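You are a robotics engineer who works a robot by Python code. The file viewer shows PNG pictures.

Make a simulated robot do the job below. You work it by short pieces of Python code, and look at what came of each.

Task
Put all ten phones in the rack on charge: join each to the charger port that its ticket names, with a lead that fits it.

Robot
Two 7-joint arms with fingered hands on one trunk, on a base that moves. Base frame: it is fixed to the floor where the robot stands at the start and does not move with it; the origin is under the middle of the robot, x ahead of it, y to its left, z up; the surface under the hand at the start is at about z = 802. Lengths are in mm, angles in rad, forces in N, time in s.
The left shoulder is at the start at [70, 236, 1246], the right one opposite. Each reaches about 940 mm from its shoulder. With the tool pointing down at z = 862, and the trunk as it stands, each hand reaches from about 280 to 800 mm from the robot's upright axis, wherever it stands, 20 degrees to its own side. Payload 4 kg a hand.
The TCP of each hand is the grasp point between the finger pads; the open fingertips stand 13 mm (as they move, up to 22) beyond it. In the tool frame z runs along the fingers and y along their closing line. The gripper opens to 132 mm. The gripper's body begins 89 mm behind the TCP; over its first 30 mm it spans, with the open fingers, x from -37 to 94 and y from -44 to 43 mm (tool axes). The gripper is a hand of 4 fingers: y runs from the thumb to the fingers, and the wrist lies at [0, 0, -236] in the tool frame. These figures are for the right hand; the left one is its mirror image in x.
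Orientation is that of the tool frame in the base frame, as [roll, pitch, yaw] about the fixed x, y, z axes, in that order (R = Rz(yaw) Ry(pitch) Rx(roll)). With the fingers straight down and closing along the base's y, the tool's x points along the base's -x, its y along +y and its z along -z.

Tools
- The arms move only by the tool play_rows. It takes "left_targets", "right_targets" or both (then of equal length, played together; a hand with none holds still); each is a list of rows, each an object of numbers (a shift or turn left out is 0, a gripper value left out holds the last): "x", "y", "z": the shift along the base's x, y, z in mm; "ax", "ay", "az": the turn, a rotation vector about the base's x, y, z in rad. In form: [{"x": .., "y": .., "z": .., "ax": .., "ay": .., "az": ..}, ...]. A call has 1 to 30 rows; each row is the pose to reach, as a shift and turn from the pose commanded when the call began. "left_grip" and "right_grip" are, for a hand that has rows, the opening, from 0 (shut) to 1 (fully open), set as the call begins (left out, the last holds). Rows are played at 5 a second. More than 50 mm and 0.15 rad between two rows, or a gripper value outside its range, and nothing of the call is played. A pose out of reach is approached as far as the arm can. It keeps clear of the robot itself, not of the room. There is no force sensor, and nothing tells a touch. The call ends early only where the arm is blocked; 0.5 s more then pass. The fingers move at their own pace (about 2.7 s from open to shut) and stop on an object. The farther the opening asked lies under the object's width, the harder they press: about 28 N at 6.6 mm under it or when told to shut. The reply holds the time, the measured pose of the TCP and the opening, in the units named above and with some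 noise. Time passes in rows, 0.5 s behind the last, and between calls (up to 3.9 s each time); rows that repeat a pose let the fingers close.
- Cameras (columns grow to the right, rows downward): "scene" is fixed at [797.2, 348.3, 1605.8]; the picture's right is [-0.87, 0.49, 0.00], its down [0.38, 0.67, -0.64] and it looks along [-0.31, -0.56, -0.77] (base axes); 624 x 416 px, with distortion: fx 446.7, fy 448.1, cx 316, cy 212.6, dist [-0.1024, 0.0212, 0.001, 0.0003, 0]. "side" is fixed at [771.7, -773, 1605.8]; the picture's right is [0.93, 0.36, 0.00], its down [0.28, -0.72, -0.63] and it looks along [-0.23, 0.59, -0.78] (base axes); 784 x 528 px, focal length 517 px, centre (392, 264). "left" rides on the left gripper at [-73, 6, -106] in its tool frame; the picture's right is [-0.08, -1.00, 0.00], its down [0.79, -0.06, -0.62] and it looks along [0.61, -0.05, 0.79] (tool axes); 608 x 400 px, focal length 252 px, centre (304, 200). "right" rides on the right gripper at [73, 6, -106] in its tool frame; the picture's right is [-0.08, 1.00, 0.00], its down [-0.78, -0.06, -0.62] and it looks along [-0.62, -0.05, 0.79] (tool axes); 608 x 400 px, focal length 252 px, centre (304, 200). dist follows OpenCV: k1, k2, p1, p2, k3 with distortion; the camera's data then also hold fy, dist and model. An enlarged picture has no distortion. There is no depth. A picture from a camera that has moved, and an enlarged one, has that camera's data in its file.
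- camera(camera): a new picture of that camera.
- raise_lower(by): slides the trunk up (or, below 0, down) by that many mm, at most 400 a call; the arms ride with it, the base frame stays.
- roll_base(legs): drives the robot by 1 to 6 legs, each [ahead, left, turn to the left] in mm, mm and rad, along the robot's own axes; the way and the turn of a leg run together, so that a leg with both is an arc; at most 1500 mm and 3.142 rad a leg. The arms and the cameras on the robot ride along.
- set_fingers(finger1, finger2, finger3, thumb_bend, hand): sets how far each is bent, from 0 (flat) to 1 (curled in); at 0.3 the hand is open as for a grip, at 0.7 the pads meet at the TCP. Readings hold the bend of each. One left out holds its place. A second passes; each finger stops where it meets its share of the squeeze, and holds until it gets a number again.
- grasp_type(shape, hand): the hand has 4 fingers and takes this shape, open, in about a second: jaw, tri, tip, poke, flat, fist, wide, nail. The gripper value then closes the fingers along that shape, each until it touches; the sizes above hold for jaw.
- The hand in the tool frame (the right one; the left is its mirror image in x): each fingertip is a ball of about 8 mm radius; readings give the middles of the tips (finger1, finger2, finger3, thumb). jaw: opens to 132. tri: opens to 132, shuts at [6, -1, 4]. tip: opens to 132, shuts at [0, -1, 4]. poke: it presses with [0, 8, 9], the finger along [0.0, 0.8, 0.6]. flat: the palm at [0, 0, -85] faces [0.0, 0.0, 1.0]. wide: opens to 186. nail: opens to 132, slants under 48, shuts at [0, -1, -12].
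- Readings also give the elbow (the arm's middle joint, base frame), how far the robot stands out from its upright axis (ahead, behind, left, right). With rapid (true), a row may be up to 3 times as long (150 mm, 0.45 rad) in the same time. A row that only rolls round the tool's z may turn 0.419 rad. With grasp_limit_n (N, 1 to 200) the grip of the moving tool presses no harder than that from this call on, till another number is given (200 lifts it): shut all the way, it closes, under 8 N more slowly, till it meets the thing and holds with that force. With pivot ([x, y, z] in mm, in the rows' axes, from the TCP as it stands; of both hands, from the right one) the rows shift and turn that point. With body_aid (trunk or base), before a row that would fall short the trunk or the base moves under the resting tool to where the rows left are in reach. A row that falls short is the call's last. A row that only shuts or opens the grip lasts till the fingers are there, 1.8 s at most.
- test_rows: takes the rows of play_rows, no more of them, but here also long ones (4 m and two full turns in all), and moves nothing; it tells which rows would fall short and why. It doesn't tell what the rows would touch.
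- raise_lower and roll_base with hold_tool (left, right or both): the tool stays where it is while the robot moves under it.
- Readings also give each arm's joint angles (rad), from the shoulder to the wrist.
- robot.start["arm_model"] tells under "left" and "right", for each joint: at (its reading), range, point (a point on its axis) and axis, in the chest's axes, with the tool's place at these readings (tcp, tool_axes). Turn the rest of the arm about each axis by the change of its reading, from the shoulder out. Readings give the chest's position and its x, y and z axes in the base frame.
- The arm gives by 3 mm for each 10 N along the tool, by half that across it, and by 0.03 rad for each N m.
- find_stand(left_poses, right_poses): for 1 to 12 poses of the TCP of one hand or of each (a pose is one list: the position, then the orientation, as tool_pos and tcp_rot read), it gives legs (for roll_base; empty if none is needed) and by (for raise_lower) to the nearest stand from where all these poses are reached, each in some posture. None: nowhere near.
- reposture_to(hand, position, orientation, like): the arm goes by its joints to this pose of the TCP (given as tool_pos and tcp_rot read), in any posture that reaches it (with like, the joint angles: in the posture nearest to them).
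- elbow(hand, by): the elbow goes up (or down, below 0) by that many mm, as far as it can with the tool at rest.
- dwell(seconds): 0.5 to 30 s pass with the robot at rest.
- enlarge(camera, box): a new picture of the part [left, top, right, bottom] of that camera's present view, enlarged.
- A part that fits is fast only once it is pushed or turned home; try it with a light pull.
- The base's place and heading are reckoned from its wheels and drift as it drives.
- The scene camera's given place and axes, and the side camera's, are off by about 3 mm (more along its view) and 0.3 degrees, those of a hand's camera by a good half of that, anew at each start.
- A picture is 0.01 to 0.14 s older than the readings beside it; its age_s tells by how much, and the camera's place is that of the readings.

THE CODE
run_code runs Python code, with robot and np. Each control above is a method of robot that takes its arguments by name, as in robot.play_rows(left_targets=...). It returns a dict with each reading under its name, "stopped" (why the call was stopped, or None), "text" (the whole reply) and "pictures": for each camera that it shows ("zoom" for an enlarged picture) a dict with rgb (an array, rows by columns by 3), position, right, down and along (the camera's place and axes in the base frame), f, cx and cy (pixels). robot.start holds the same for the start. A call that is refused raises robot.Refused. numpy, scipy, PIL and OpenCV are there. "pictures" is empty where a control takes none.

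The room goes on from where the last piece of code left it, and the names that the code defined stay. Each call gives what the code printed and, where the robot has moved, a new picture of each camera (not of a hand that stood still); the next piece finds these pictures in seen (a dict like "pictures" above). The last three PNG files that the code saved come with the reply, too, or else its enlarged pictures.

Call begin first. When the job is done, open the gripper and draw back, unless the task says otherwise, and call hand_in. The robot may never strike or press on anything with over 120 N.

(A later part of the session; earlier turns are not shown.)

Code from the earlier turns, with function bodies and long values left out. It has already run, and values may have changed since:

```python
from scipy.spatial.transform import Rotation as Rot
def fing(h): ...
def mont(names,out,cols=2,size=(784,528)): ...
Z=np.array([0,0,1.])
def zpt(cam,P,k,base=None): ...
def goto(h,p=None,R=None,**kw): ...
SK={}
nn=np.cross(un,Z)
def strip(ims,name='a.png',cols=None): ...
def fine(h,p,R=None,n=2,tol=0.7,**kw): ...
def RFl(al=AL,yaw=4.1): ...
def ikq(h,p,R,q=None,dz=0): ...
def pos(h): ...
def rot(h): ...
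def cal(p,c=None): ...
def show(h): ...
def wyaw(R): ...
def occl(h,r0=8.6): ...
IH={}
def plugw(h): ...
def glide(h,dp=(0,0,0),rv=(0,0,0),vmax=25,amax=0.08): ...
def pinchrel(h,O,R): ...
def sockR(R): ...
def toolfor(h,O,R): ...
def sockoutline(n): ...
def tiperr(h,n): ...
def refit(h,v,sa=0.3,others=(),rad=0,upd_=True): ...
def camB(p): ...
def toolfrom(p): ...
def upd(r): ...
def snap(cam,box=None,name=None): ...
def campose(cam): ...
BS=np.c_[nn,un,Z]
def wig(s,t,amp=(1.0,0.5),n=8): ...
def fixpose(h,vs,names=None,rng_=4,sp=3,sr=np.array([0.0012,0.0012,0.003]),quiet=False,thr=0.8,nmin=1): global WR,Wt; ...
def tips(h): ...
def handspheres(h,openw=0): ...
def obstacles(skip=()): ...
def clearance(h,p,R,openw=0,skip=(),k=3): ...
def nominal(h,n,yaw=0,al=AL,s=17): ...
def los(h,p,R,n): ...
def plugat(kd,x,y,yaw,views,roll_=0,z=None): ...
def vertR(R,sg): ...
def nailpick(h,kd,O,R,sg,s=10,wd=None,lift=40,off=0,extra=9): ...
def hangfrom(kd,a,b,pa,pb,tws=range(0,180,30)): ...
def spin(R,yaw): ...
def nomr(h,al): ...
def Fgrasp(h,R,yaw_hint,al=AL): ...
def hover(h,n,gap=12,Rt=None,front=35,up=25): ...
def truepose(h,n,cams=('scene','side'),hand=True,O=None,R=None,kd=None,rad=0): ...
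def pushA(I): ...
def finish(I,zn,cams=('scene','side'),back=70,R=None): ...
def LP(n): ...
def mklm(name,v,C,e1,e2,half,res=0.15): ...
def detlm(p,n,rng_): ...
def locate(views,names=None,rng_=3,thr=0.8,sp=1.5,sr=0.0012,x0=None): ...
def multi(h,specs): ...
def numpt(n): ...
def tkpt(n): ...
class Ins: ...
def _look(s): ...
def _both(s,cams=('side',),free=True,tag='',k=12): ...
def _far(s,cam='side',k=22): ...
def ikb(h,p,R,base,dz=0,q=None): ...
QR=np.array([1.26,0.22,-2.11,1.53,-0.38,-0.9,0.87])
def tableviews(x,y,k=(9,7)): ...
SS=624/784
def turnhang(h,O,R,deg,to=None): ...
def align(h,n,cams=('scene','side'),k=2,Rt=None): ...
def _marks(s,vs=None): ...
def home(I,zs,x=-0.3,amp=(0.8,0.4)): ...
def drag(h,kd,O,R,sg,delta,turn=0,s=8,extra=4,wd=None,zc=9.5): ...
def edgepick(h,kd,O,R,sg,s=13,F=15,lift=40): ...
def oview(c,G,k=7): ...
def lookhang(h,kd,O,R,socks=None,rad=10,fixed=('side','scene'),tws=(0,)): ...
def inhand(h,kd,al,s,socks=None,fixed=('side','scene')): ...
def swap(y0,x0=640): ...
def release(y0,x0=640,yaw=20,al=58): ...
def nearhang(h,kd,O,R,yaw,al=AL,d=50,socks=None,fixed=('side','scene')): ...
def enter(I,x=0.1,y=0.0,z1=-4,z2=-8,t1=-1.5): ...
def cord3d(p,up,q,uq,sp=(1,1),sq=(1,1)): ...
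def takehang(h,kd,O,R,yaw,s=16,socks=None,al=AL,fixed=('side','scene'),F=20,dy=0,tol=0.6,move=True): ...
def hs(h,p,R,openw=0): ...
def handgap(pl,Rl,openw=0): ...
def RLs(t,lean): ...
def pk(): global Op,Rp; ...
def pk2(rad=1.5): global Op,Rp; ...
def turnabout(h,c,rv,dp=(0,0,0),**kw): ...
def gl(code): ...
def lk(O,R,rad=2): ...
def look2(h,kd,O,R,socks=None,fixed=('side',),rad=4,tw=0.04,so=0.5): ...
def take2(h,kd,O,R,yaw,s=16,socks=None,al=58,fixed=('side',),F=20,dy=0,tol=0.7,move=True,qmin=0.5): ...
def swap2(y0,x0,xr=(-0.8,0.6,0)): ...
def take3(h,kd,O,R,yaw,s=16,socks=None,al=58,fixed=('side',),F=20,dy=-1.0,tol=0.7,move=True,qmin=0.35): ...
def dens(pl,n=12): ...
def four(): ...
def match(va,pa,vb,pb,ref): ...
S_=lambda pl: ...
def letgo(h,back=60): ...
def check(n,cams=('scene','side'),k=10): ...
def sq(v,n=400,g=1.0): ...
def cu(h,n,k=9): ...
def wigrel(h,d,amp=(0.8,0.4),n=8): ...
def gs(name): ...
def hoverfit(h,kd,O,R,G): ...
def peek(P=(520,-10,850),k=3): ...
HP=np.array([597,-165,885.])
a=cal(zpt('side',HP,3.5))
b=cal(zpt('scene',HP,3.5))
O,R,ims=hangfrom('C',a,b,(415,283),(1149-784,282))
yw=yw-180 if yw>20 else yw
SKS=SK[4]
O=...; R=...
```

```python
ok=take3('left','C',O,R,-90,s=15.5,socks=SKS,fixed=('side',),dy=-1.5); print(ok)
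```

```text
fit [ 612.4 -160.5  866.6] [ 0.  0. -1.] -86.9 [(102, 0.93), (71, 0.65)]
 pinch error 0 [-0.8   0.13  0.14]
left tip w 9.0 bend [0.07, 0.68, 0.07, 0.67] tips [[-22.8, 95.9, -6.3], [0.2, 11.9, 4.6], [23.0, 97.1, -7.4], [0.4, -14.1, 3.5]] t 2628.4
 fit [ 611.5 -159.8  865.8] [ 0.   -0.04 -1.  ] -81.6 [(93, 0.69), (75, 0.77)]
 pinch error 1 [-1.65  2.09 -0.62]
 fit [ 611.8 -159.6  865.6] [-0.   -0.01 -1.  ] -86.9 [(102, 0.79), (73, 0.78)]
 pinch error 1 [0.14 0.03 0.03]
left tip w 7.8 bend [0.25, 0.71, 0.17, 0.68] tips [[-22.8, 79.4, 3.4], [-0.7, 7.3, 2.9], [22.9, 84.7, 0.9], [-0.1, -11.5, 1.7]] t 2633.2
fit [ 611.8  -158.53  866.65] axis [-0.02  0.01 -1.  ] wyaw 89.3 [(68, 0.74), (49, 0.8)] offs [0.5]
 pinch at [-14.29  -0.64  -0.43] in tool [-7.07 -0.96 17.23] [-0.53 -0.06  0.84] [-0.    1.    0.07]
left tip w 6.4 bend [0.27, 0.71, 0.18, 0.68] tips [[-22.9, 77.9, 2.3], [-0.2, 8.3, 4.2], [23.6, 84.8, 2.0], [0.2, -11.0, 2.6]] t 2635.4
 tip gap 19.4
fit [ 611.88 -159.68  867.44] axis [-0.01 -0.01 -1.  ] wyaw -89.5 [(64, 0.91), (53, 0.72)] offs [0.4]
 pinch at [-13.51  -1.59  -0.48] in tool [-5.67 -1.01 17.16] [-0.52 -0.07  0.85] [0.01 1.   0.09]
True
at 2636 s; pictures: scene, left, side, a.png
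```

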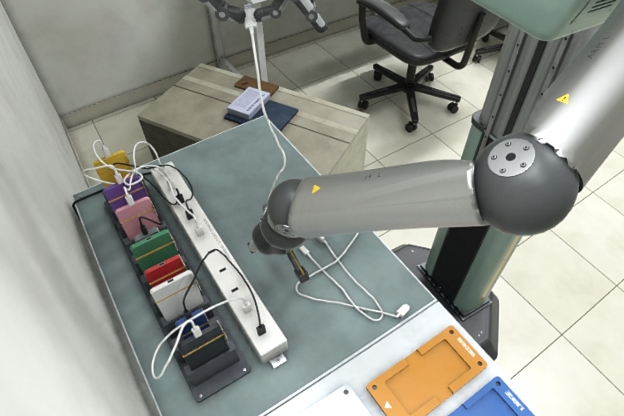

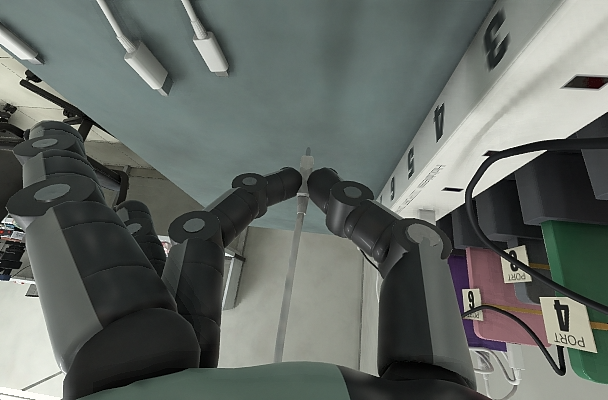

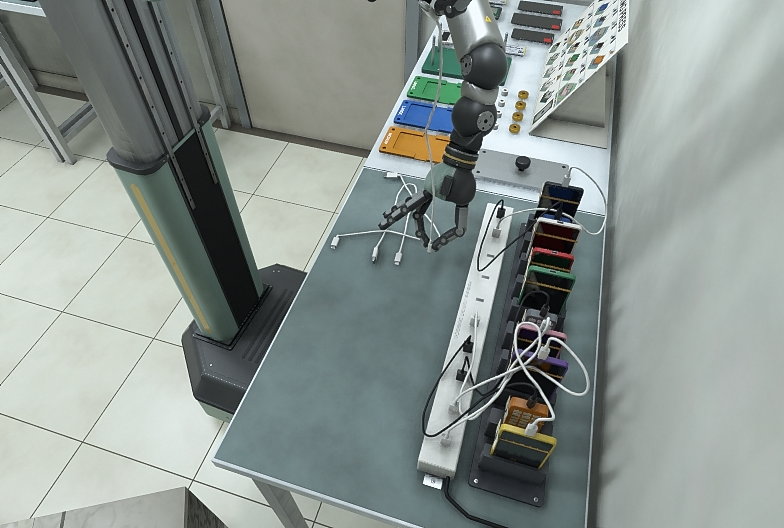

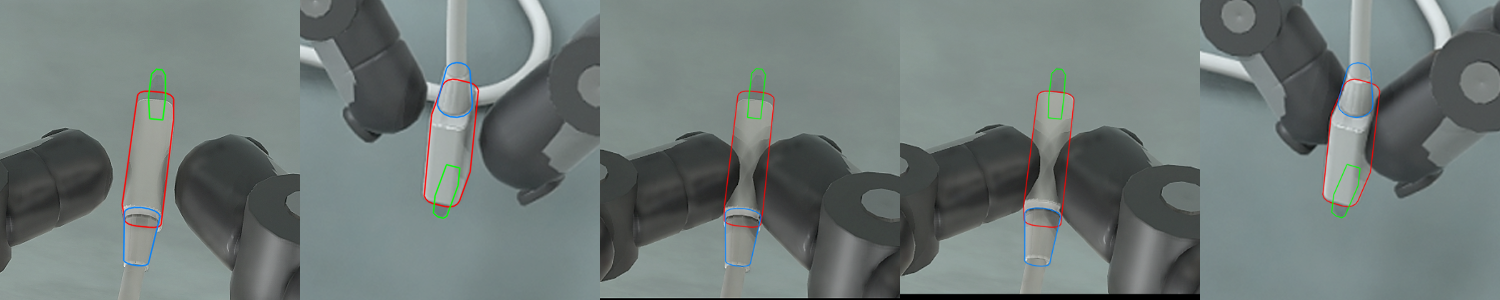

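```python
y0,x0=-130,610
swap2(y0,x0,xr=(0.1,-1,0))
a,b=release(y0,x0); fing('left')
```

```text
right nail w 8.7 bend [0.23, 0.73, 0.13, 0.56] tips [[22.9, 81.5, 1.5], [0.9, 10.7, -11.3], [-23.8, 90.4, -2.2], [-0.1, -16.1, -11.8]] t 2645.1
right nail w 8.6 bend [0.23, 0.73, 0.13, 0.56] tips [[22.9, 81.5, 1.5], [-0.2, 11.9, -10.0], [-23.8, 90.4, -2.2], [-0.1, -16.1, -11.8]] t 2649.2
right pos [ 615.5 -253.9  935.8] z [ 0.  0. -1.] x [ 0.1 -1.   0. ] w 8.6 q [ 1.49  0.4  -2.16  1.56 -0.94 -0.07 -0.51] elb [ 506. -461. 1417.] t 2649.2
left pos [ 611.5 -128.2 1274.1] z [ 0.09 -0.52 -0.85] x [ 0.15 -0.83  0.53] w 101.7 q [ 1.64  0.6  -1.39  1.94 -1.19  0.14  0.02] elb [ 481.  293. 1491.] t 2649.2
left fingers w 101.7 bend [0.01, 0.7, 0.1, 0.68] tips [[-22.0, 102.5, -13.1], [-0.2, 8.3, 4.2], [23.0, 94.7, -5.5], [-0.4, -10.2, 2.2]] t 2665.5
at 2666 s; pictures: scene, right, left, side, a.png
```

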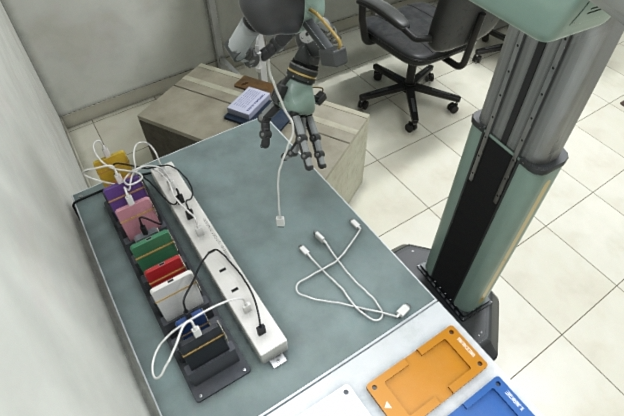

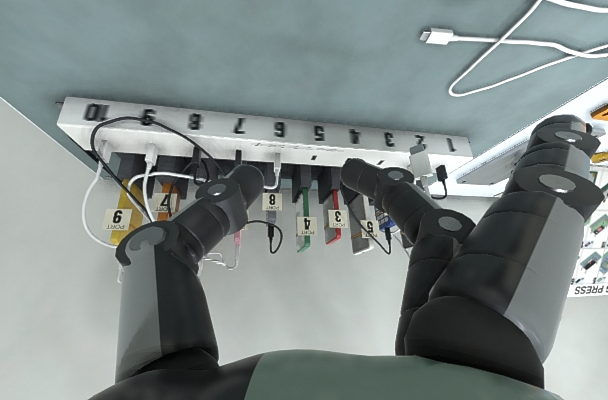

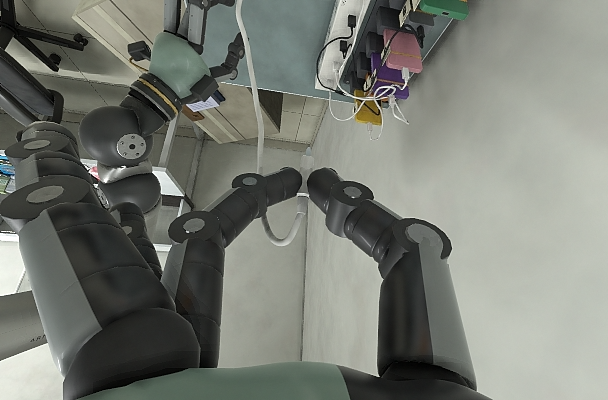

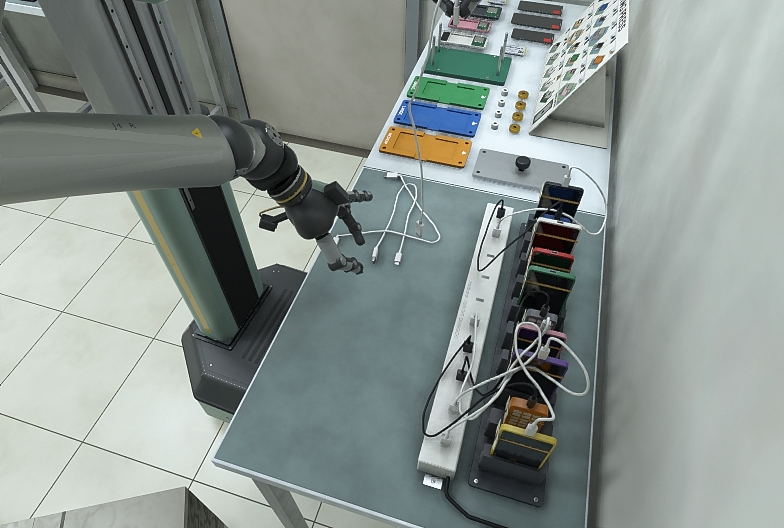

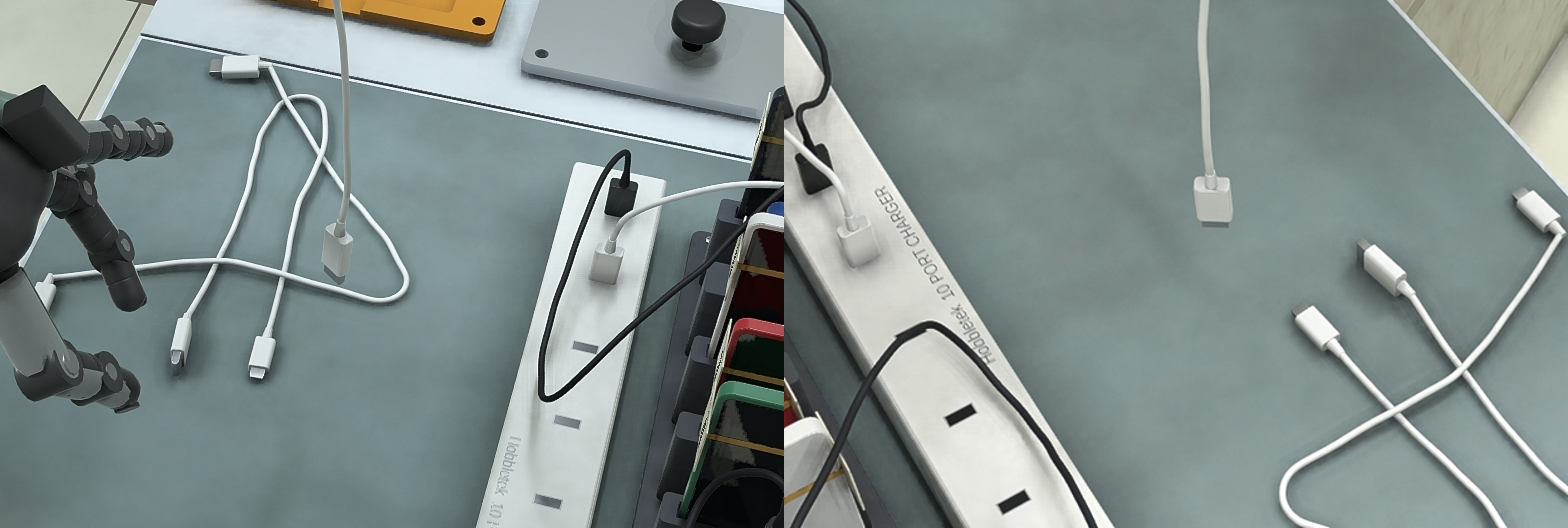

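```python
P=np.array([745,-70,900.])
va=cal(zpt('side',P,4)); vb=cal(zpt('scene',P,3.2)); mont([va,vb],'a.png'); print(SS,[SK[k].round() for k in(1,2,3,4,5,'blue','white','red','green')])
```

```text
0.7959183673469388 [array([712.,  -3., 844.]), array([716., -57., 844.]), array([ 720., -112.,  844.]), array([ 724., -165.,  844.]), array([ 728., -219.,  844.]), array([817., -50., 924.]), array([ 821., -104.,  969.]), array([ 825., -158.,  951.]), array([ 829., -212.,  965.])]
at 2666 s; pictures: a.png
```

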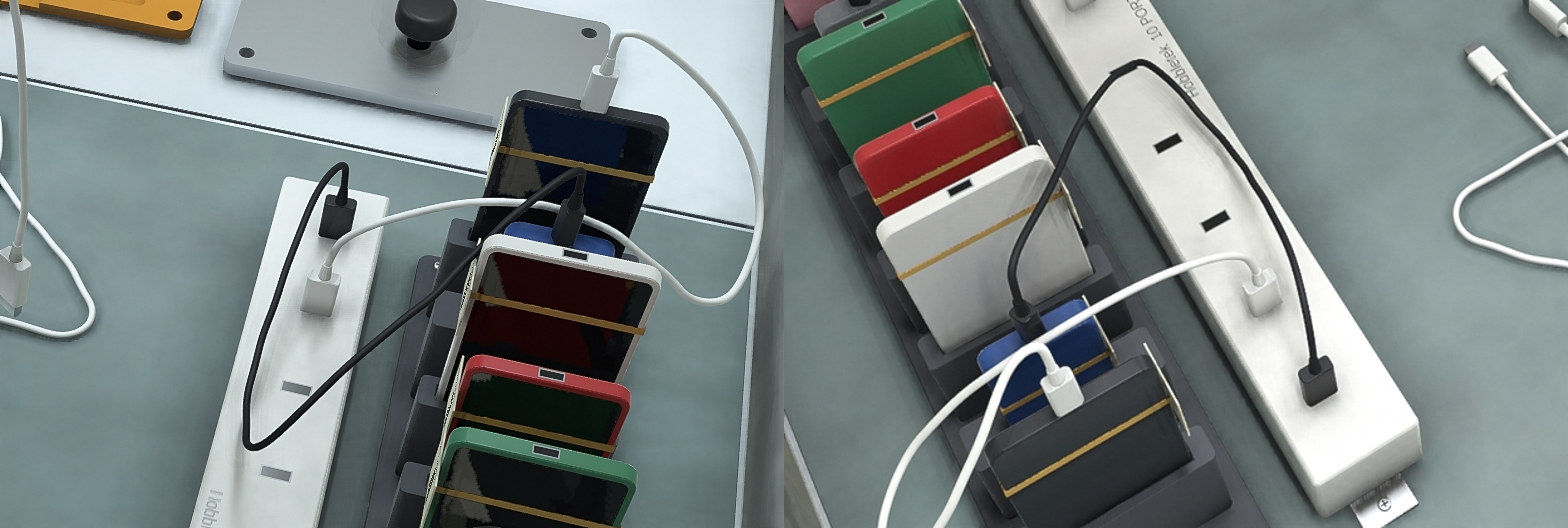

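```python
pa=[(343,163),(312,200),(290,255),(270,315),(253,365),(246,410),(254,447),(290,420),(345,370),(410,315),(470,258),(525,205),(575,172)]
pb=[(1313,355),(1307,325),(1292,265),(1272,215),(1240,165),(1200,115),(1165,78),(1140,62),(1112,75),(1085,118),(1060,165),(1030,225),(1013,265),(1016,300)]
pb=[((u-784)*SS,v*SS) for u,v in pb]
BC=match(va,pa,vb,pb,SK[3])
for n in(3,4,5):
    p,Rr=nominal('right',n,0,58,18); print(n,(BS.T@(p-SK[n])).round(), ikq('right',p,Rr,QR),clearance('right',p,Rr,k=4))
print({k:[(s[0].round().tolist(),s[1]) for s in v] for k,v in handspheres('right').items()})
```

```text
[-3. 98. 58.] 0.0 | [-13.  55.  71.] 0.9 | [-17.  41.  46.] 0.8 | [-20.  19.  26.] 0.0 | [-22.  -3.  13.] 0.1 | [-20. -33.  15.] 0.1 | [-12. -66.  30.] 0.2 | [  1. -67.  55.] 0.4 | [ 19. -50.  76.] 0.5 | [ 41. -24.  91.] 0.2 | [ 60.   3. 107.] 0.0 | [ 78.  28. 121.] 0.2 | [ 96.  49. 126.] 0.1 | 
3 [-3.  0. 22.] (array([ 0.81,  0.28, -1.46,  1.23, -0.43, -0.79,  0.19]), np.float64(0.0), 0.68, array([ 428., -411., 1226.])) [(8.5, 'thumb', 'charger'), (10.5, 'f2', 'charger'), (11.9, 'f3', '1_sr'), (17.1, 'f2', '2_sr')]
4 [-3.  0. 22.] (array([ 0.8 ,  0.41, -1.45,  1.3 , -0.42, -0.75,  0.16]), np.float64(0.0), 0.81, array([ 419., -453., 1231.])) [(8.5, 'thumb', 'charger'), (10.4, 'f2', 'charger'), (11.8, 'f3', '2_sr'), (18.2, 'f1', '2_plug')]
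5 [-3.  0. 22.] (array([ 0.79,  0.52, -1.43,  1.35, -0.42, -0.68,  0.13]), np.float64(0.0), 0.92, array([ 407., -490., 1240.])) [(8.5, 'thumb', 'charger'), (10.4, 'f2', 'charger'), (12.5, 'thumb', '6_sr'), (15.3, 'thumb', '6_plug')]
{'thumb': [([0.0, -13.0, 4.0], np.float64(9.3)), ([0.0, -15.0, 0.0], np.float64(9.440000000000001)), ([0.0, -18.0, -4.0], np.float64(9.58)), ([0.0, -20.0, -8.0], np.float64(9.72)), ([0.0, -22.0, -12.0], np.float64(9.86)), ([0.0, -24.0, -16.0], np.float64(10.0)), ([0.0, -24.0, -16.0], np.float64(10.0)), ([0.0, -29.0, -21.0], np.float64(10.2)), ([0.0, -33.0, -26.0], np.float64(10.4)), ([0.0, -37.0, -32.0], np.float64(10.600000000000001)), ([0.0, -41.0, -38.0], np.float64(10.8)), ([0.0, -45.0, -43.0], np.float64(11.0)), ([0.0, -45.0, -43.0], np.float64(11.0)), ([0.0, -42.0, -53.0], np.float64(11.0)), ([0.0, -39.0, -64.0], np.float64(11.0)), ([0.0, -36.0, -74.0], np.float64(11.0)), ([0.0, -33.0, -85.0], np.float64(11.0)), ([0.0, -30.0, -95.0], np.float64(11.0))], 'f2': [([0.0, 11.0, 6.0], np.float64(8.0)), ([0.0, 14.0, 2.0], np.float64(8.0)), ([0.0, 18.0, -1.0], np.float64(8.0)), ([0.0, 22.0, -4.0], np.float64(8.0)), ([0.0, 25.0, -7.0], np.float64(8.0)), ([0.0, 28.0, -10.0], np.float64(8.0)), ([0.0, 28.0, -10.0], np.float64(8.0)), ([0.0, 31.0, -17.0], np.float64(8.100000000000001)), ([0.0, 34.0, -23.0], np.float64(8.2)), ([0.0, 37.0, -29.0], np.float64(8.3)), ([0.0, 39.0, -36.0], np.float64(8.4)), ([0.0, 42.0, -42.0], np.float64(8.5)), ([0.0, 42.0, -42.0], np.float64(8.5)), ([0.0, 40.0, -52.0], np.float64(8.600000000000001)), ([0.0, 37.0, -62.0], np.float64(8.7)), ([0.0, 35.0, -72.0], np.float64(8.8)), ([0.0, 32.0, -82.0], np.float64(8.9)), ([0.0, 30.0, -92.0], np.float64(9.0))], 'f1': [([23.0, 30.0, -92.0], np.float64(9.0)), ([23.0, 37.0, -85.0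], np.float64(9.0)), ([23.0, 44.0, -78.0], np.float64(9.0)), ([23.0, 52.0, -70.0], np.float64(9.0)), ([23.0, 59.0, -63.0], np.float64(9.0)), ([23.0, 66.0, -56.0], np.float64(9.0)), ([23.0, 66.0, -56.0], np.float64(9.0)), ([23.0, 70.0, -51.0], np.float64(8.9)), ([23.0, 75.0, -46.0], np.float64(8.8)), ([23.0, 79.0, -40.0], np.float64(8.7)), ([23.0, 84.0, -35.0], np.float64(8.6)), ([23.0, 88.0, -30.0], np.float64(8.5)), ([23.0, 88.0, -30.0], np.float64(8.5)), ([23.0, 91.0, -26.0], np.float64(8.5)), ([23.0, 94.0, -23.0], np.float64(8.5)), ([23.0, 97.0, -19.0], np.float64(8.5)), ([23.0, 100.0, -16.0], np.float64(8.5)), ([23.0, 103.0, -12.0], np.float64(8.5))], 'f3': [([-23.0, 30.0, -92.0], np.float64(9.0)), ([-23.0, 37.0, -85.0], np.float64(9.0)), ([-23.0, 44.0, -78.0], np.float64(9.0)), ([-23.0, 52.0, -70.0], np.float64(9.0)), ([-23.0, 59.0, -63.0], np.float64(9.0)), ([-23.0, 66.0, -56.0], np.float64(9.0)), ([-23.0, 66.0, -56.0], np.float64(9.0)), ([-23.0, 70.0, -51.0], np.float64(8.9)), ([-23.0, 75.0, -46.0], np.float64(8.8)), ([-23.0, 79.0, -40.0], np.float64(8.7)), ([-23.0, 84.0, -35.0], np.float64(8.6)), ([-23.0, 88.0, -30.0], np.float64(8.5)), ([-23.0, 88.0, -30.0], np.float64(8.5)), ([-23.0, 91.0, -26.0], np.float64(8.5)), ([-23.0, 94.0, -23.0], np.float64(8.5)), ([-23.0, 97.0, -19.0], np.float64(8.5)), ([-23.0, 100.0, -16.0], np.float64(8.5)), ([-23.0, 103.0, -12.0], np.float64(8.5))], 'palm': [([0.0, -9.0, -118.0], 36), ([0.0, 9.0, -118.0], 36), ([0.0, 0.0, -160.0], 38), ([0.0, 0.0, -200.0], 38), ([0.0, 0.0, -236.0], 38), ([0.0, 0.0, -270.0], 38)], 'cam': [([82.0, 6.0, -121.0], 20), ([35.0, 4.0, -120.0], np.float64(7.0)), ([43.0, 4.0, -120.0], np.float64(7.000000000000001)), ([51.0, 4.0, -120.0], np.float64(7.0)), ([59.0, 4.0, -120.0], np.float64(7.0)), ([67.0, 4.0,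 -120.0], np.float64(7.0)), ([75.0, 4.0, -120.0], np.float64(7.0))]}
at 2666 s; pictures: none, as the robot has not moved
```

```python
for n in('white','red','green'):
    p,Rr=nominal('left',n,0,58,13.5); print(n,ikq('left',p,Rr),clearance('left',p,Rr,k=4))
O,R,ims=hangfrom('A',a,b,(337,252),(1214-784,200)); yw=wyaw(R); yw=yw+180 if yw<-20 else yw; print(O,R[:,0],yw); strip(ims)
```

```text
white (array([ 1.02,  0.16, -1.27,  1.06, -0.78, -0.82,  0.38]), np.float64(0.0), 0.56, array([ 476.,  153., 1284.])) [(7.8, 'thumb', 'white'), (9.1, 'f2', 'white'), (20.3, 'f1', 'green'), (25.9, 'f1', 'green_tk')]
red (array([ 1.  , -0.01, -1.26,  0.85, -0.66, -0.82,  0.27]), np.float64(0.0), 0.39, array([ 473.,   94., 1280.])) [(7.8, 'thumb', 'red'), (9.1, 'f2', 'red'), (15.7, 'thumb', 'white'), (20.3, 'f2', 'green')]
green (array([ 0.97, -0.17, -1.11,  0.69, -0.53, -0.9 ,  0.03]), np.float64(0.0), 0.23, array([ 463.,   39., 1281.])) [(7.8, 'thumb', 'green'), (9.1, 'f2', 'green'), (17.2, 'f3', 'pink_sr'), (21.9, 'f1', 'pink_plug')]
fit [ 588.62 -162.32  911.27] axis [-0.03 -0.05 -1.  ] wyaw -32.9 [(106, 0.51), (100, 0.71)] offs [0.5]
[ 588.62 -162.32  911.27] [-0.03 -0.05 -1.  ] 147.09625240412902
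at 2666 s; pictures: a.png
```

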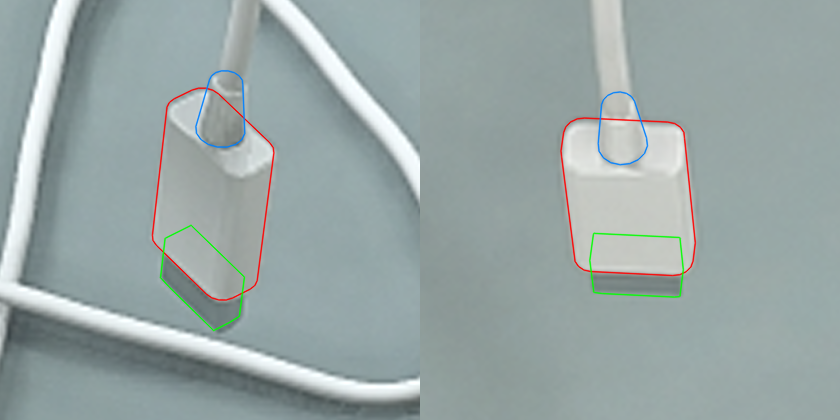

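```python
glide('left',np.array([620,-125,1300])-pos('left'),Z*np.radians(48),vmax=15,amax=0.07); upd(robot.dwell(seconds=3)); show('left')
HP=np.array([615,-150,910.])
a=cal(zpt('side',HP,3.5)); b=cal(zpt('scene',HP,3.5)); mont([a,b],'a.png')
```

```text
left pos [ 619.7 -125.5 1300. ] z [ 0.44 -0.28 -0.85] x [ 0.72 -0.45  0.53] w 101.7 q [ 1.96  0.44 -1.62  2.12 -1.25 -0.14  1.15] elb [ 484.  244. 1584.] t 2671.7
at 2672 s; pictures: scene, left, side, a.png
```

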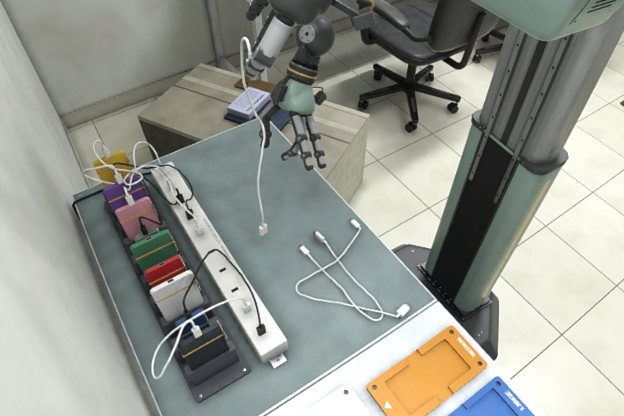

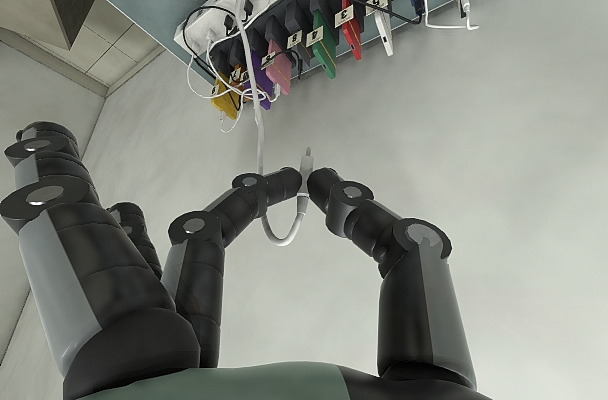

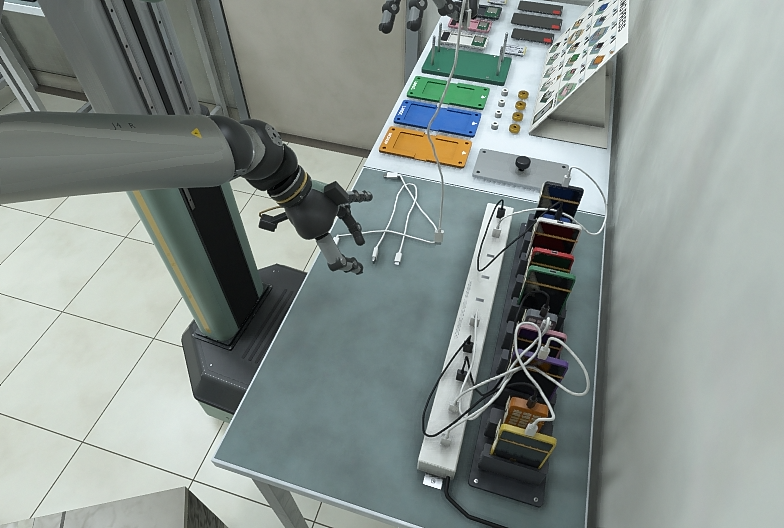

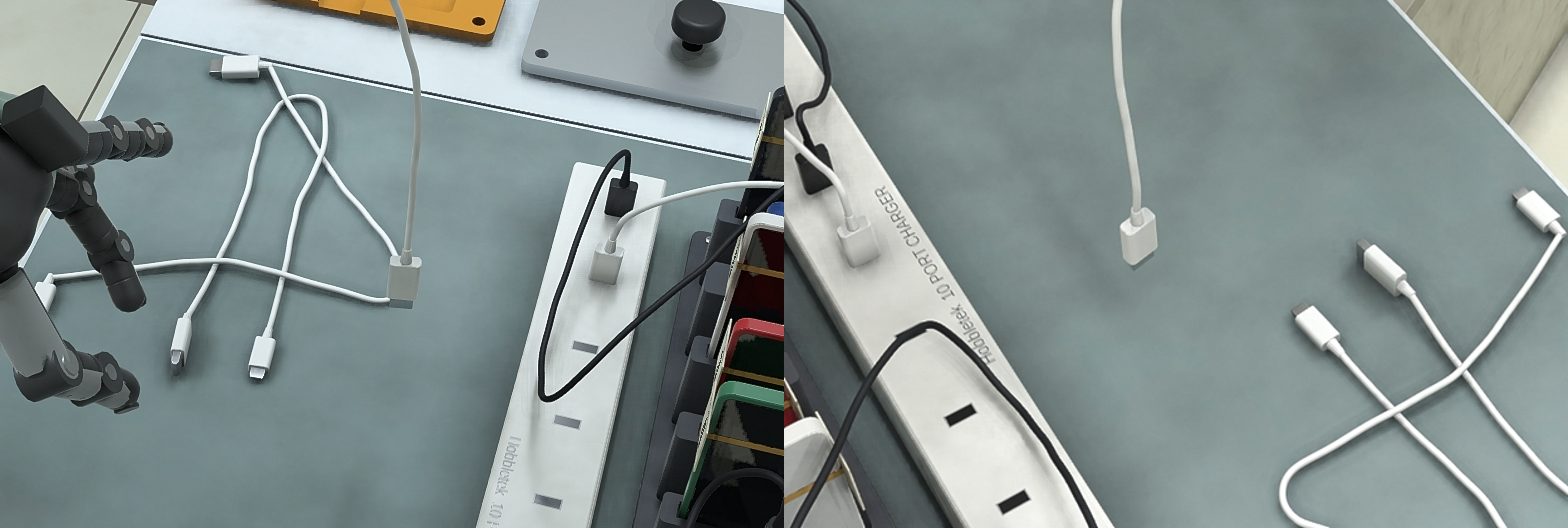

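```python
O,R,ims=hangfrom('A',a,b,(405,278),(1139-784,235)); yw=wyaw(R); yw=yw+180 if yw<-20 else yw; print(O,R[:,0],yw)
if -20<yw<126:
    res=nearhang('right','A',O,R,yw,al=58,d=30,socks=SKS,fixed=('scene',))
    if res: O,R,i2=res; print(O,R[:,0],wyaw(R)); strip(ims+i2)
else: strip(ims)
```

```text
fit [ 626.26 -164.41  906.07] axis [ 0.01 -0.08 -1.  ] wyaw 12.8 [(109, 0.62), (95, 0.72)] offs [0.1]
[ 626.26 -164.41  906.07] [ 0.01 -0.08 -1.  ] 12.844016376503617
right pos [ 595.2 -170.3  926.3] z [ 0.5   0.14 -0.85] x [-0.82 -0.23 -0.52] w 40.6 q [ 1.06  0.57 -1.86  1.86 -0.57 -0.95  0.56] elb [ 445. -508. 1306.] t 2675.0
fit [ 630.33 -163.81  905.94] axis [ 0.01 -0.08 -1.  ] wyaw 13.6 [(118, 0.9), (96, 0.84)] offs [0.4]
[ 630.33 -163.81  905.94] [ 0.01 -0.08 -1.  ] 13.635333803552612
at 2676 s; pictures: scene, right, side, a.png
```

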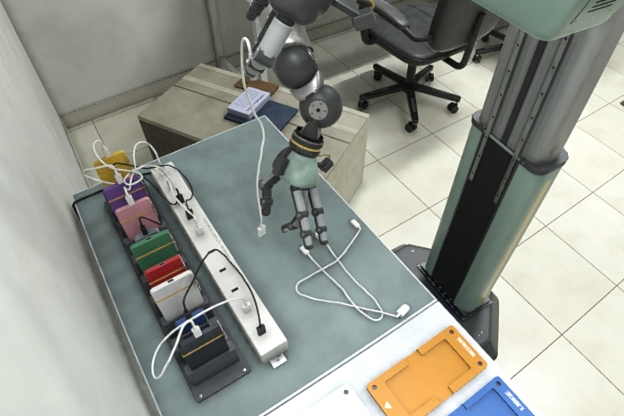

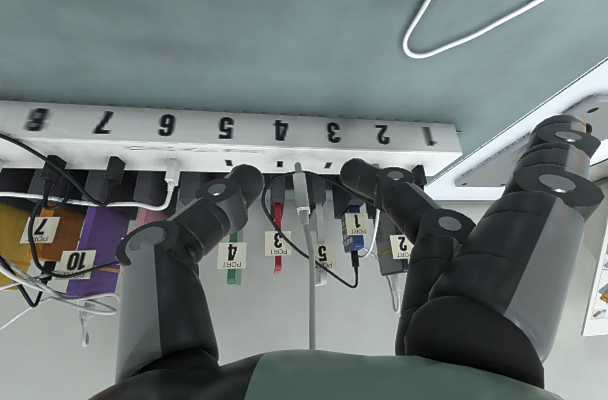

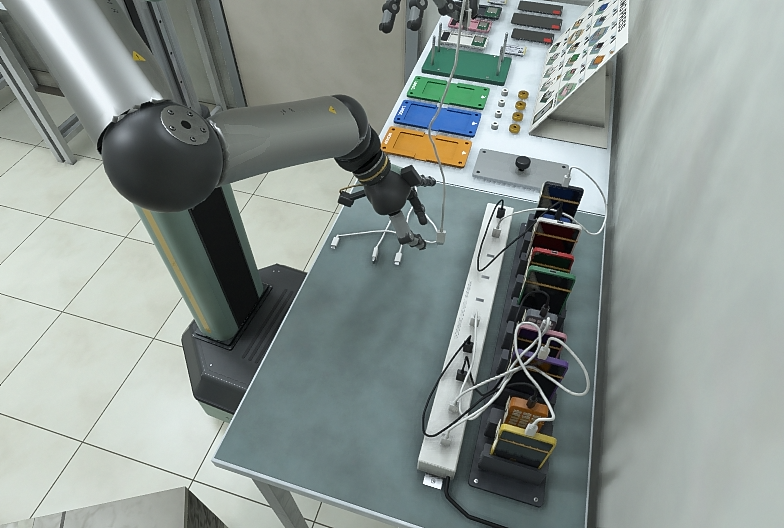

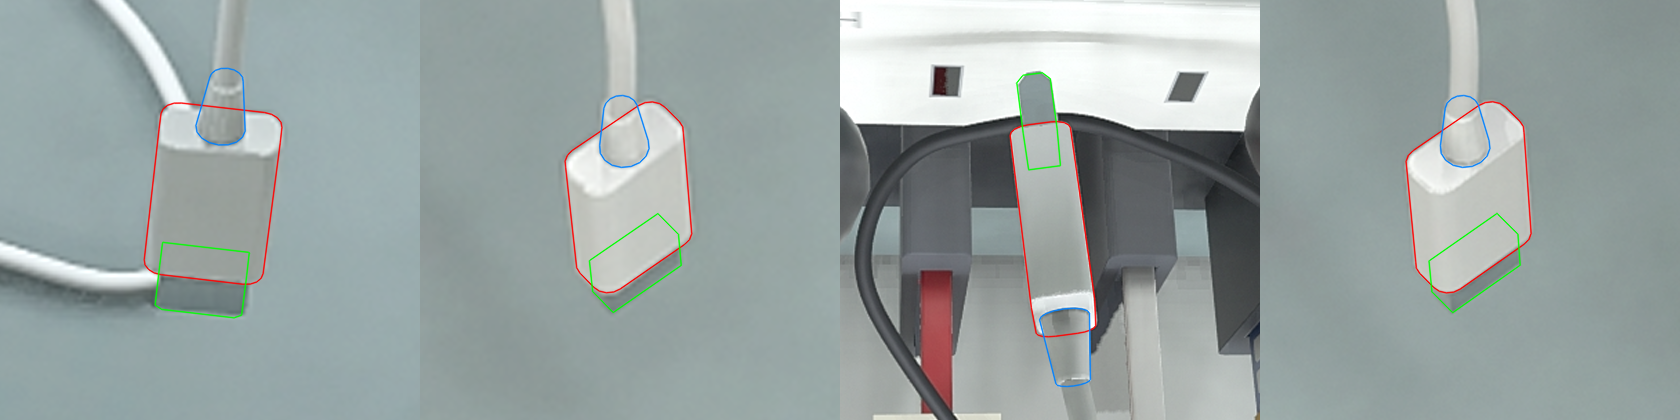

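```python
ok=take3('right','A',O,R,13,s=18,socks=SKS,fixed=('scene',),dy=-0.8); print(ok)
```

```text
fit [ 630.8 -164.1  905.9] [ 0.02 -0.08 -1.  ] 13.1 [(118, 0.94), (84, 0.68)]
 pinch error 0 [-0.06  0.95  0.04]
right tip w 12.4 bend [0.06, 0.68, 0.05, 0.66] tips [[22.9, 98.2, -8.9], [0.2, 12.1, 5.8], [-23.3, 98.1, -8.2], [0.0, -13.4, 2.6]] t 2680.9
 fit [ 631.7 -164.7  905.8] [ 0.02 -0.08 -1.  ] 14.7 [(111, 0.94), (72, 0.79)]
 pinch error 1 [-0.19  0.31  0.86]
right tip w 5.9 bend [0.27, 0.7, 0.2, 0.68] tips [[23.3, 77.9, 3.5], [0.5, 8.8, 4.7], [-23.3, 83.7, 0.9], [0.6, -11.9, 3.5]] t 2683.2
fit [ 631.19 -164.97  906.69] axis [ 0.01 -0.07 -1.  ] wyaw 13.4 [(86, 0.94), (67, 0.78)] offs [0.0]
 pinch at [-17.32   0.06   0.73] in tool [ 8.97 -2.52 19.49] [ 0.52 -0.07  0.85] [-0.    1.    0.09]
right tip w 5.8 bend [0.27, 0.7, 0.27, 0.68] tips [[22.8, 78.2, 3.4], [-0.3, 8.6, 4.1], [-24.1, 78.1, 3.2], [0.6, -10.9, 3.0]] t 2685.1
 tip gap 19.6
fit [ 631.02 -164.86  907.23] axis [ 0.02 -0.08 -1.  ] wyaw 12.4 [(77, 0.9), (64, 0.83)] offs [0.2]
 pinch at [-16.8   -0.09   0.44] in tool [ 8.84 -2.33 18.98] [ 0.52 -0.08  0.85] [-0.01  0.99  0.1 ]
True
at 2686 s; pictures: scene, right, side, a.png
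```

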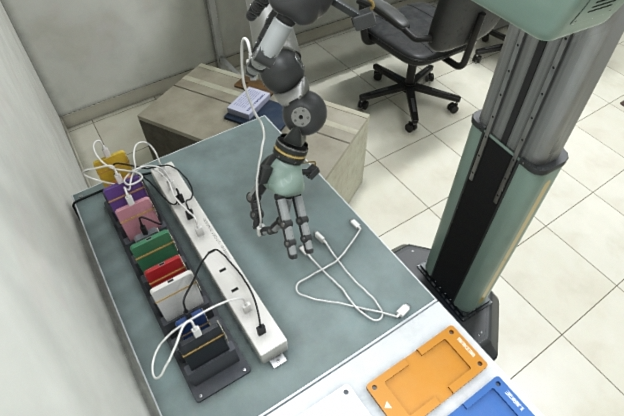

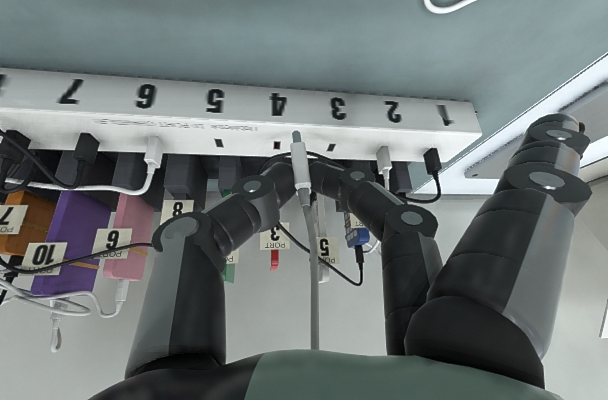

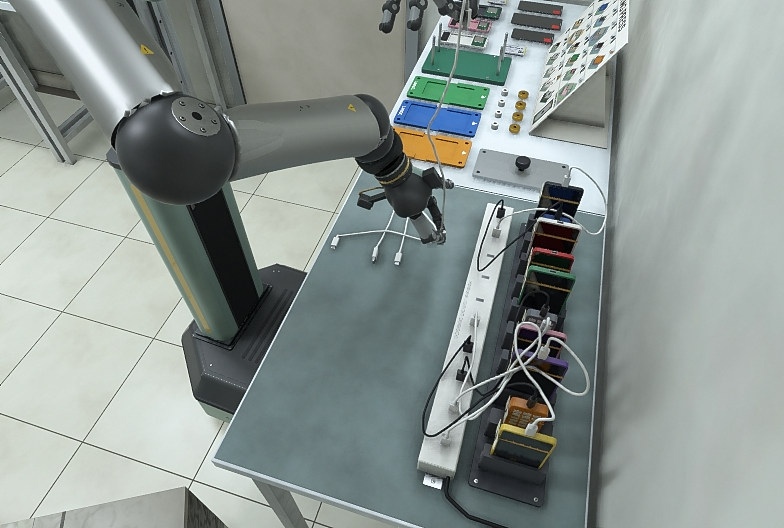

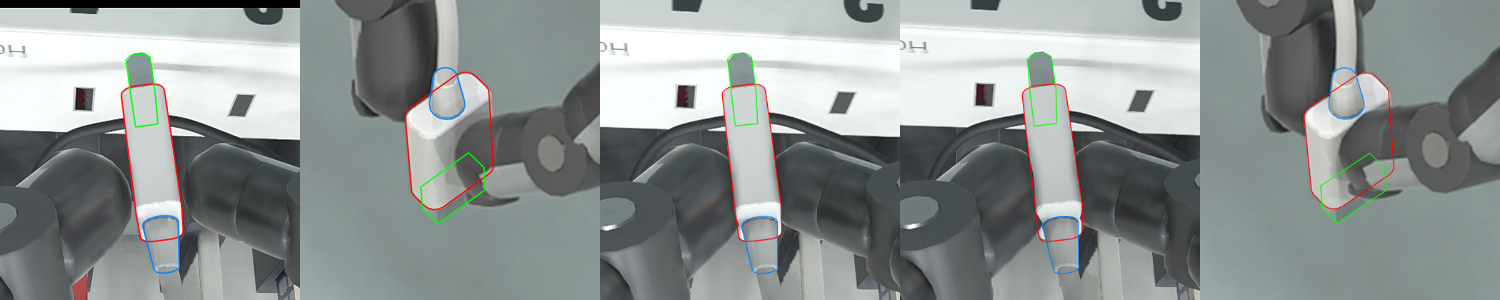

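```python
glide('left',np.array([665,5,1200])-pos('left'),Rot.from_matrix(RFl(58,-40)@rot('left').T).as_rotvec(),vmax=30)
n=3; O,R=plugw('right'); Rt=sockR(R)
p,Rr=toolfor('right',SK[n]+[0,0,21],Rt)
r=goto('right',p+[0,0,65]-45*nn,Rr,step=18,astep=0.07)
r=goto('right',p+[0,0,55]+3*nn,Rr,step=12,hold=2); fing('right'); show('right'); show('left')
strip([sq(zpt('right',SK[n]+[0,0,30],1.6),450),sq(zpt('side',SK[n]+[0,0,60],4.5),450),sq(zpt('scene',SK[n]+[0,0,60],4),450)])
```

```text
right fingers w 98.2 bend [0.03, 0.7, 0.0, 0.68] tips [[22.0, 99.2, -8.3], [-0.3, 8.6, 4.1], [-22.7, 102.8, -12.7], [0.6, -10.9, 3.0]] t 2691.8
right pos [ 720.7 -112.4  941.5] z [ 0.51  0.14 -0.85] x [-0.85 -0.07 -0.52] w 98.2 q [ 1.09  0.34 -1.67  1.44 -0.69 -0.75  0.63] elb [ 476. -436. 1301.] t 2691.8
left pos [ 664.9    5.6 1198.4] z [ 0.41 -0.34 -0.85] x [ 0.65 -0.54  0.53] w 101.7 q [ 1.74  0.85 -1.76  2.09 -0.98 -0.22  0.5 ] elb [ 430.  363. 1499.] t 2691.8
at 2692 s; pictures: scene, right, left, side, a.png
```

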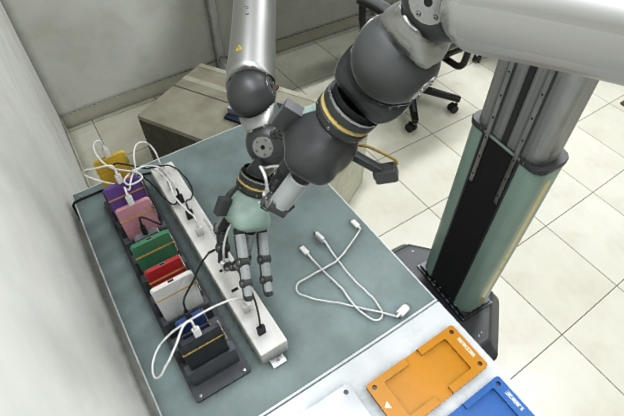

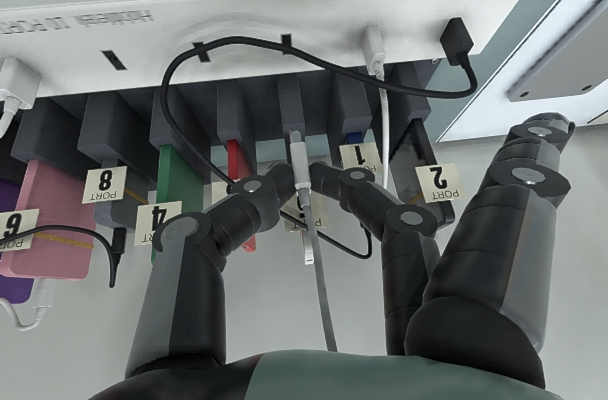

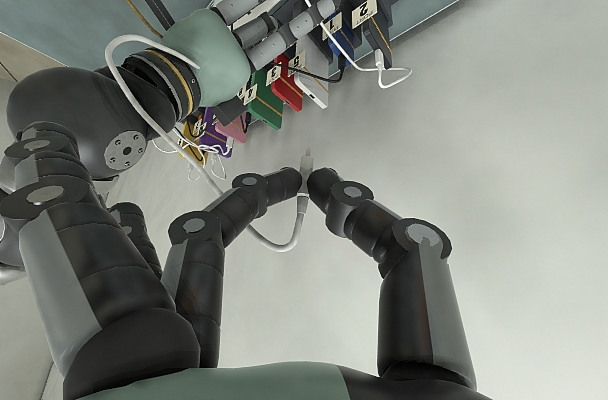

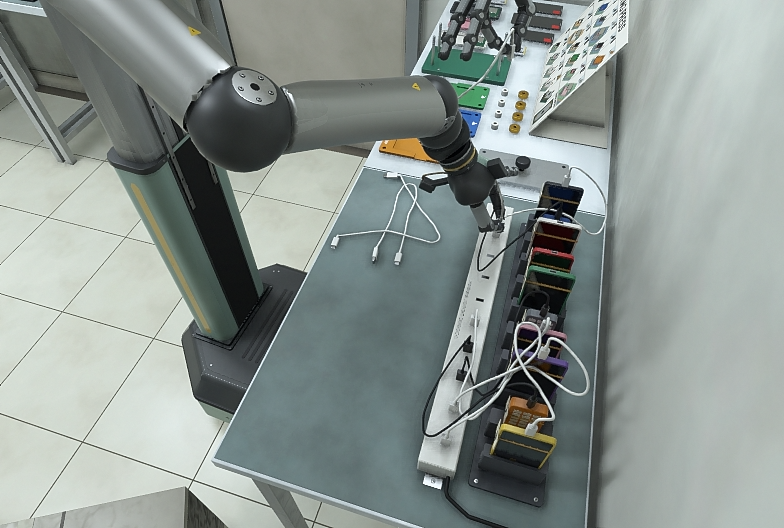

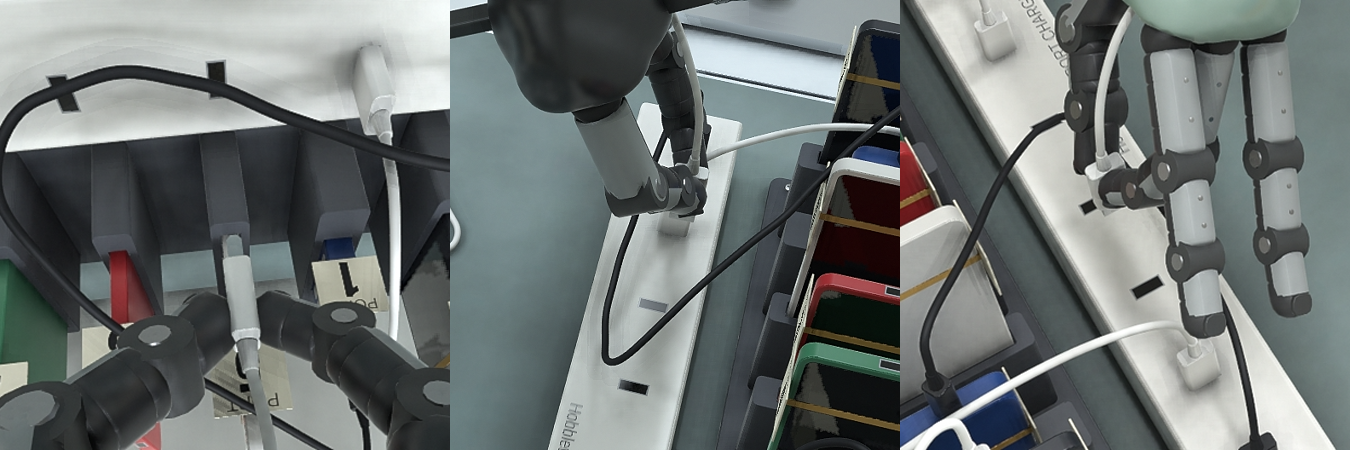

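```python
r=goto('right',p+[0,0,20]+3*nn,Rr,step=8); r=fine('right',p,Rr,step=6); fing('right')
strip([sq(zpt('right',SK[n]+[0,0,14],2.2),450),sq(zpt('side',SK[n]+[0,0,30],6),450),sq(zpt('scene',SK[n]+[0,0,30],5),450)])
```

```text
right fingers w 98.2 bend [0.03, 0.7, 0.0, 0.68] tips [[22.0, 99.2, -8.3], [-0.3, 8.6, 4.1], [-22.7, 102.8, -12.7], [0.6, -10.9, 3.0]] t 2695.2
at 2695 s; pictures: scene, right, side, a.png
```

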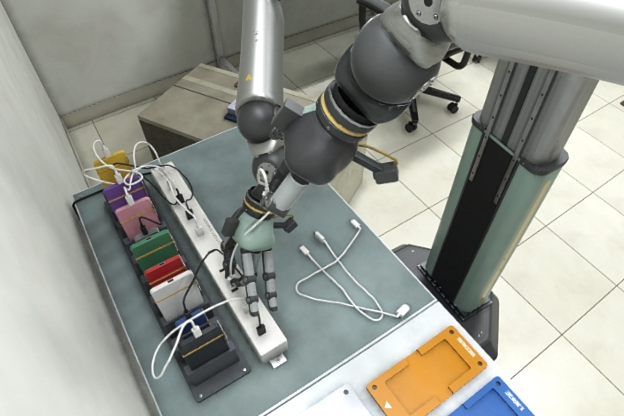

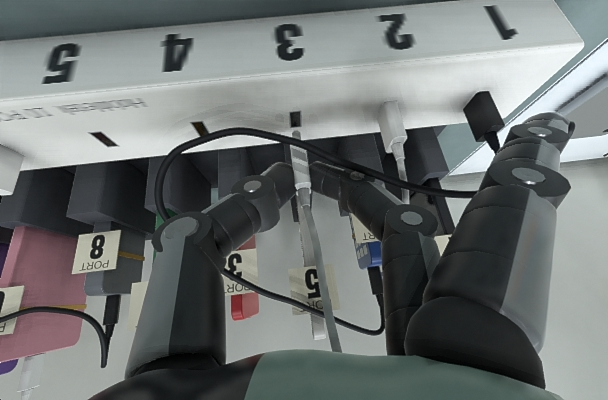

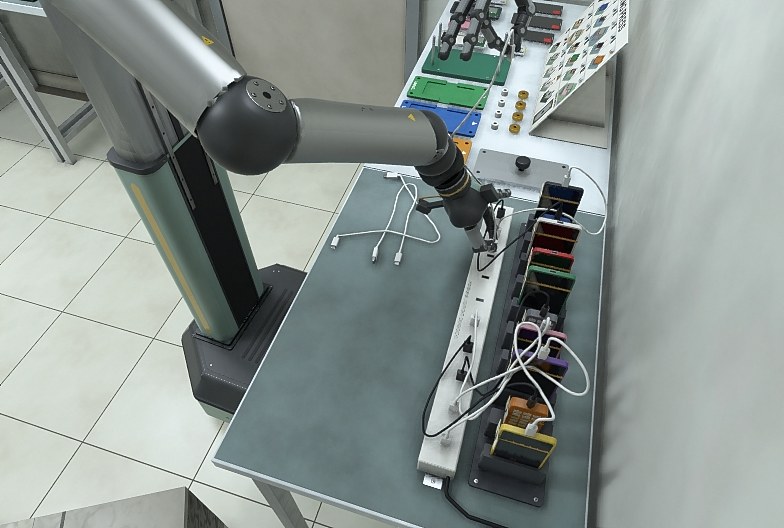

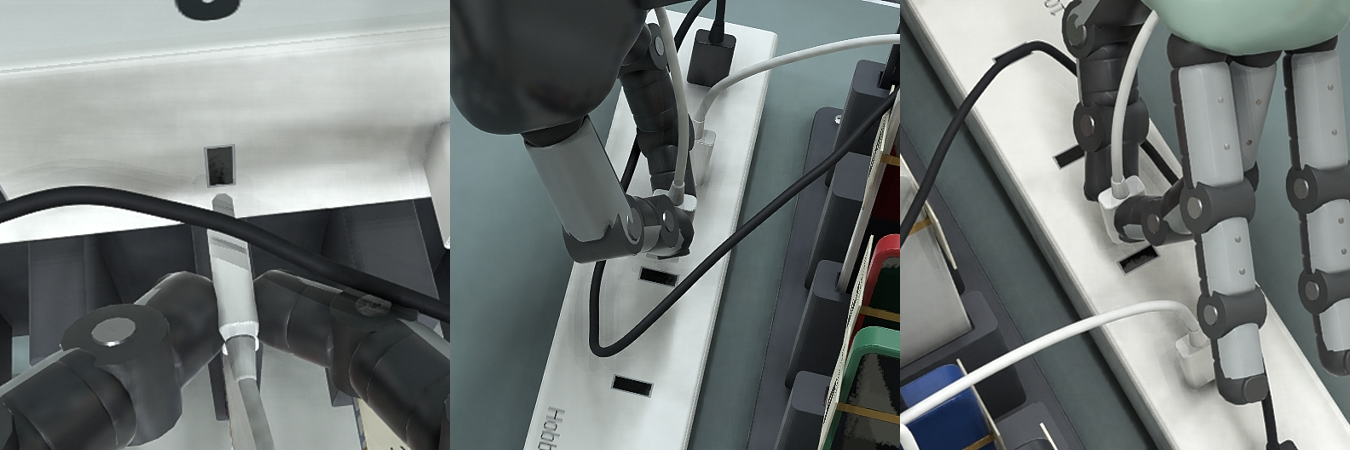

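```python
ih0=IH['right']; I=align('right',3,cams=('scene',)); print(ih0[1],IH['right'][1]); I.close(7); strip(I.first+I.ims[-2:])
```

```text
fixpose [ 0.5  -0.52 -0.08] [-0.1 -0.   0.5] 0.08 [3, 3, 5] 
marks ['n2', 'n3', 'n4', 4, 5]
tip [-0.31 -0.86 11.36] front [-0.4  -0.85 20.36] tilt [ 0.6 -0.1  0.2] [(78, 0.76), (59, 0.8)]
start tip [-0.22 -0.89 11.42] cmd [-0.22 -0.89 11.42] tilt [ 0.9 -0.1  0.2] slip [-0.1 -0.  -0. ] [ 0.   0.1 -0.3] [(70, 0.84)]
hover tip [-0.79  0.96  3.44] cmd [-0.39  0.48  3.52] tilt [1.8 0.  0.1] slip [0.1 0.1 0. ] [ 0.2 -0.2 -0.9] [(75, 0.87)]
hover tip [0.6  0.13 3.26] cmd [0.2  0.04 3.22] tilt [ 1.9 -0.   0.2] slip [-0. -0. -0.] [-0.1  0.  -0.1] [(76, 0.8)]
[ 8.84 -2.33 18.98] [ 9.02 -2.36 19.58]
at 2697 s; pictures: scene, right, side, a.png
```

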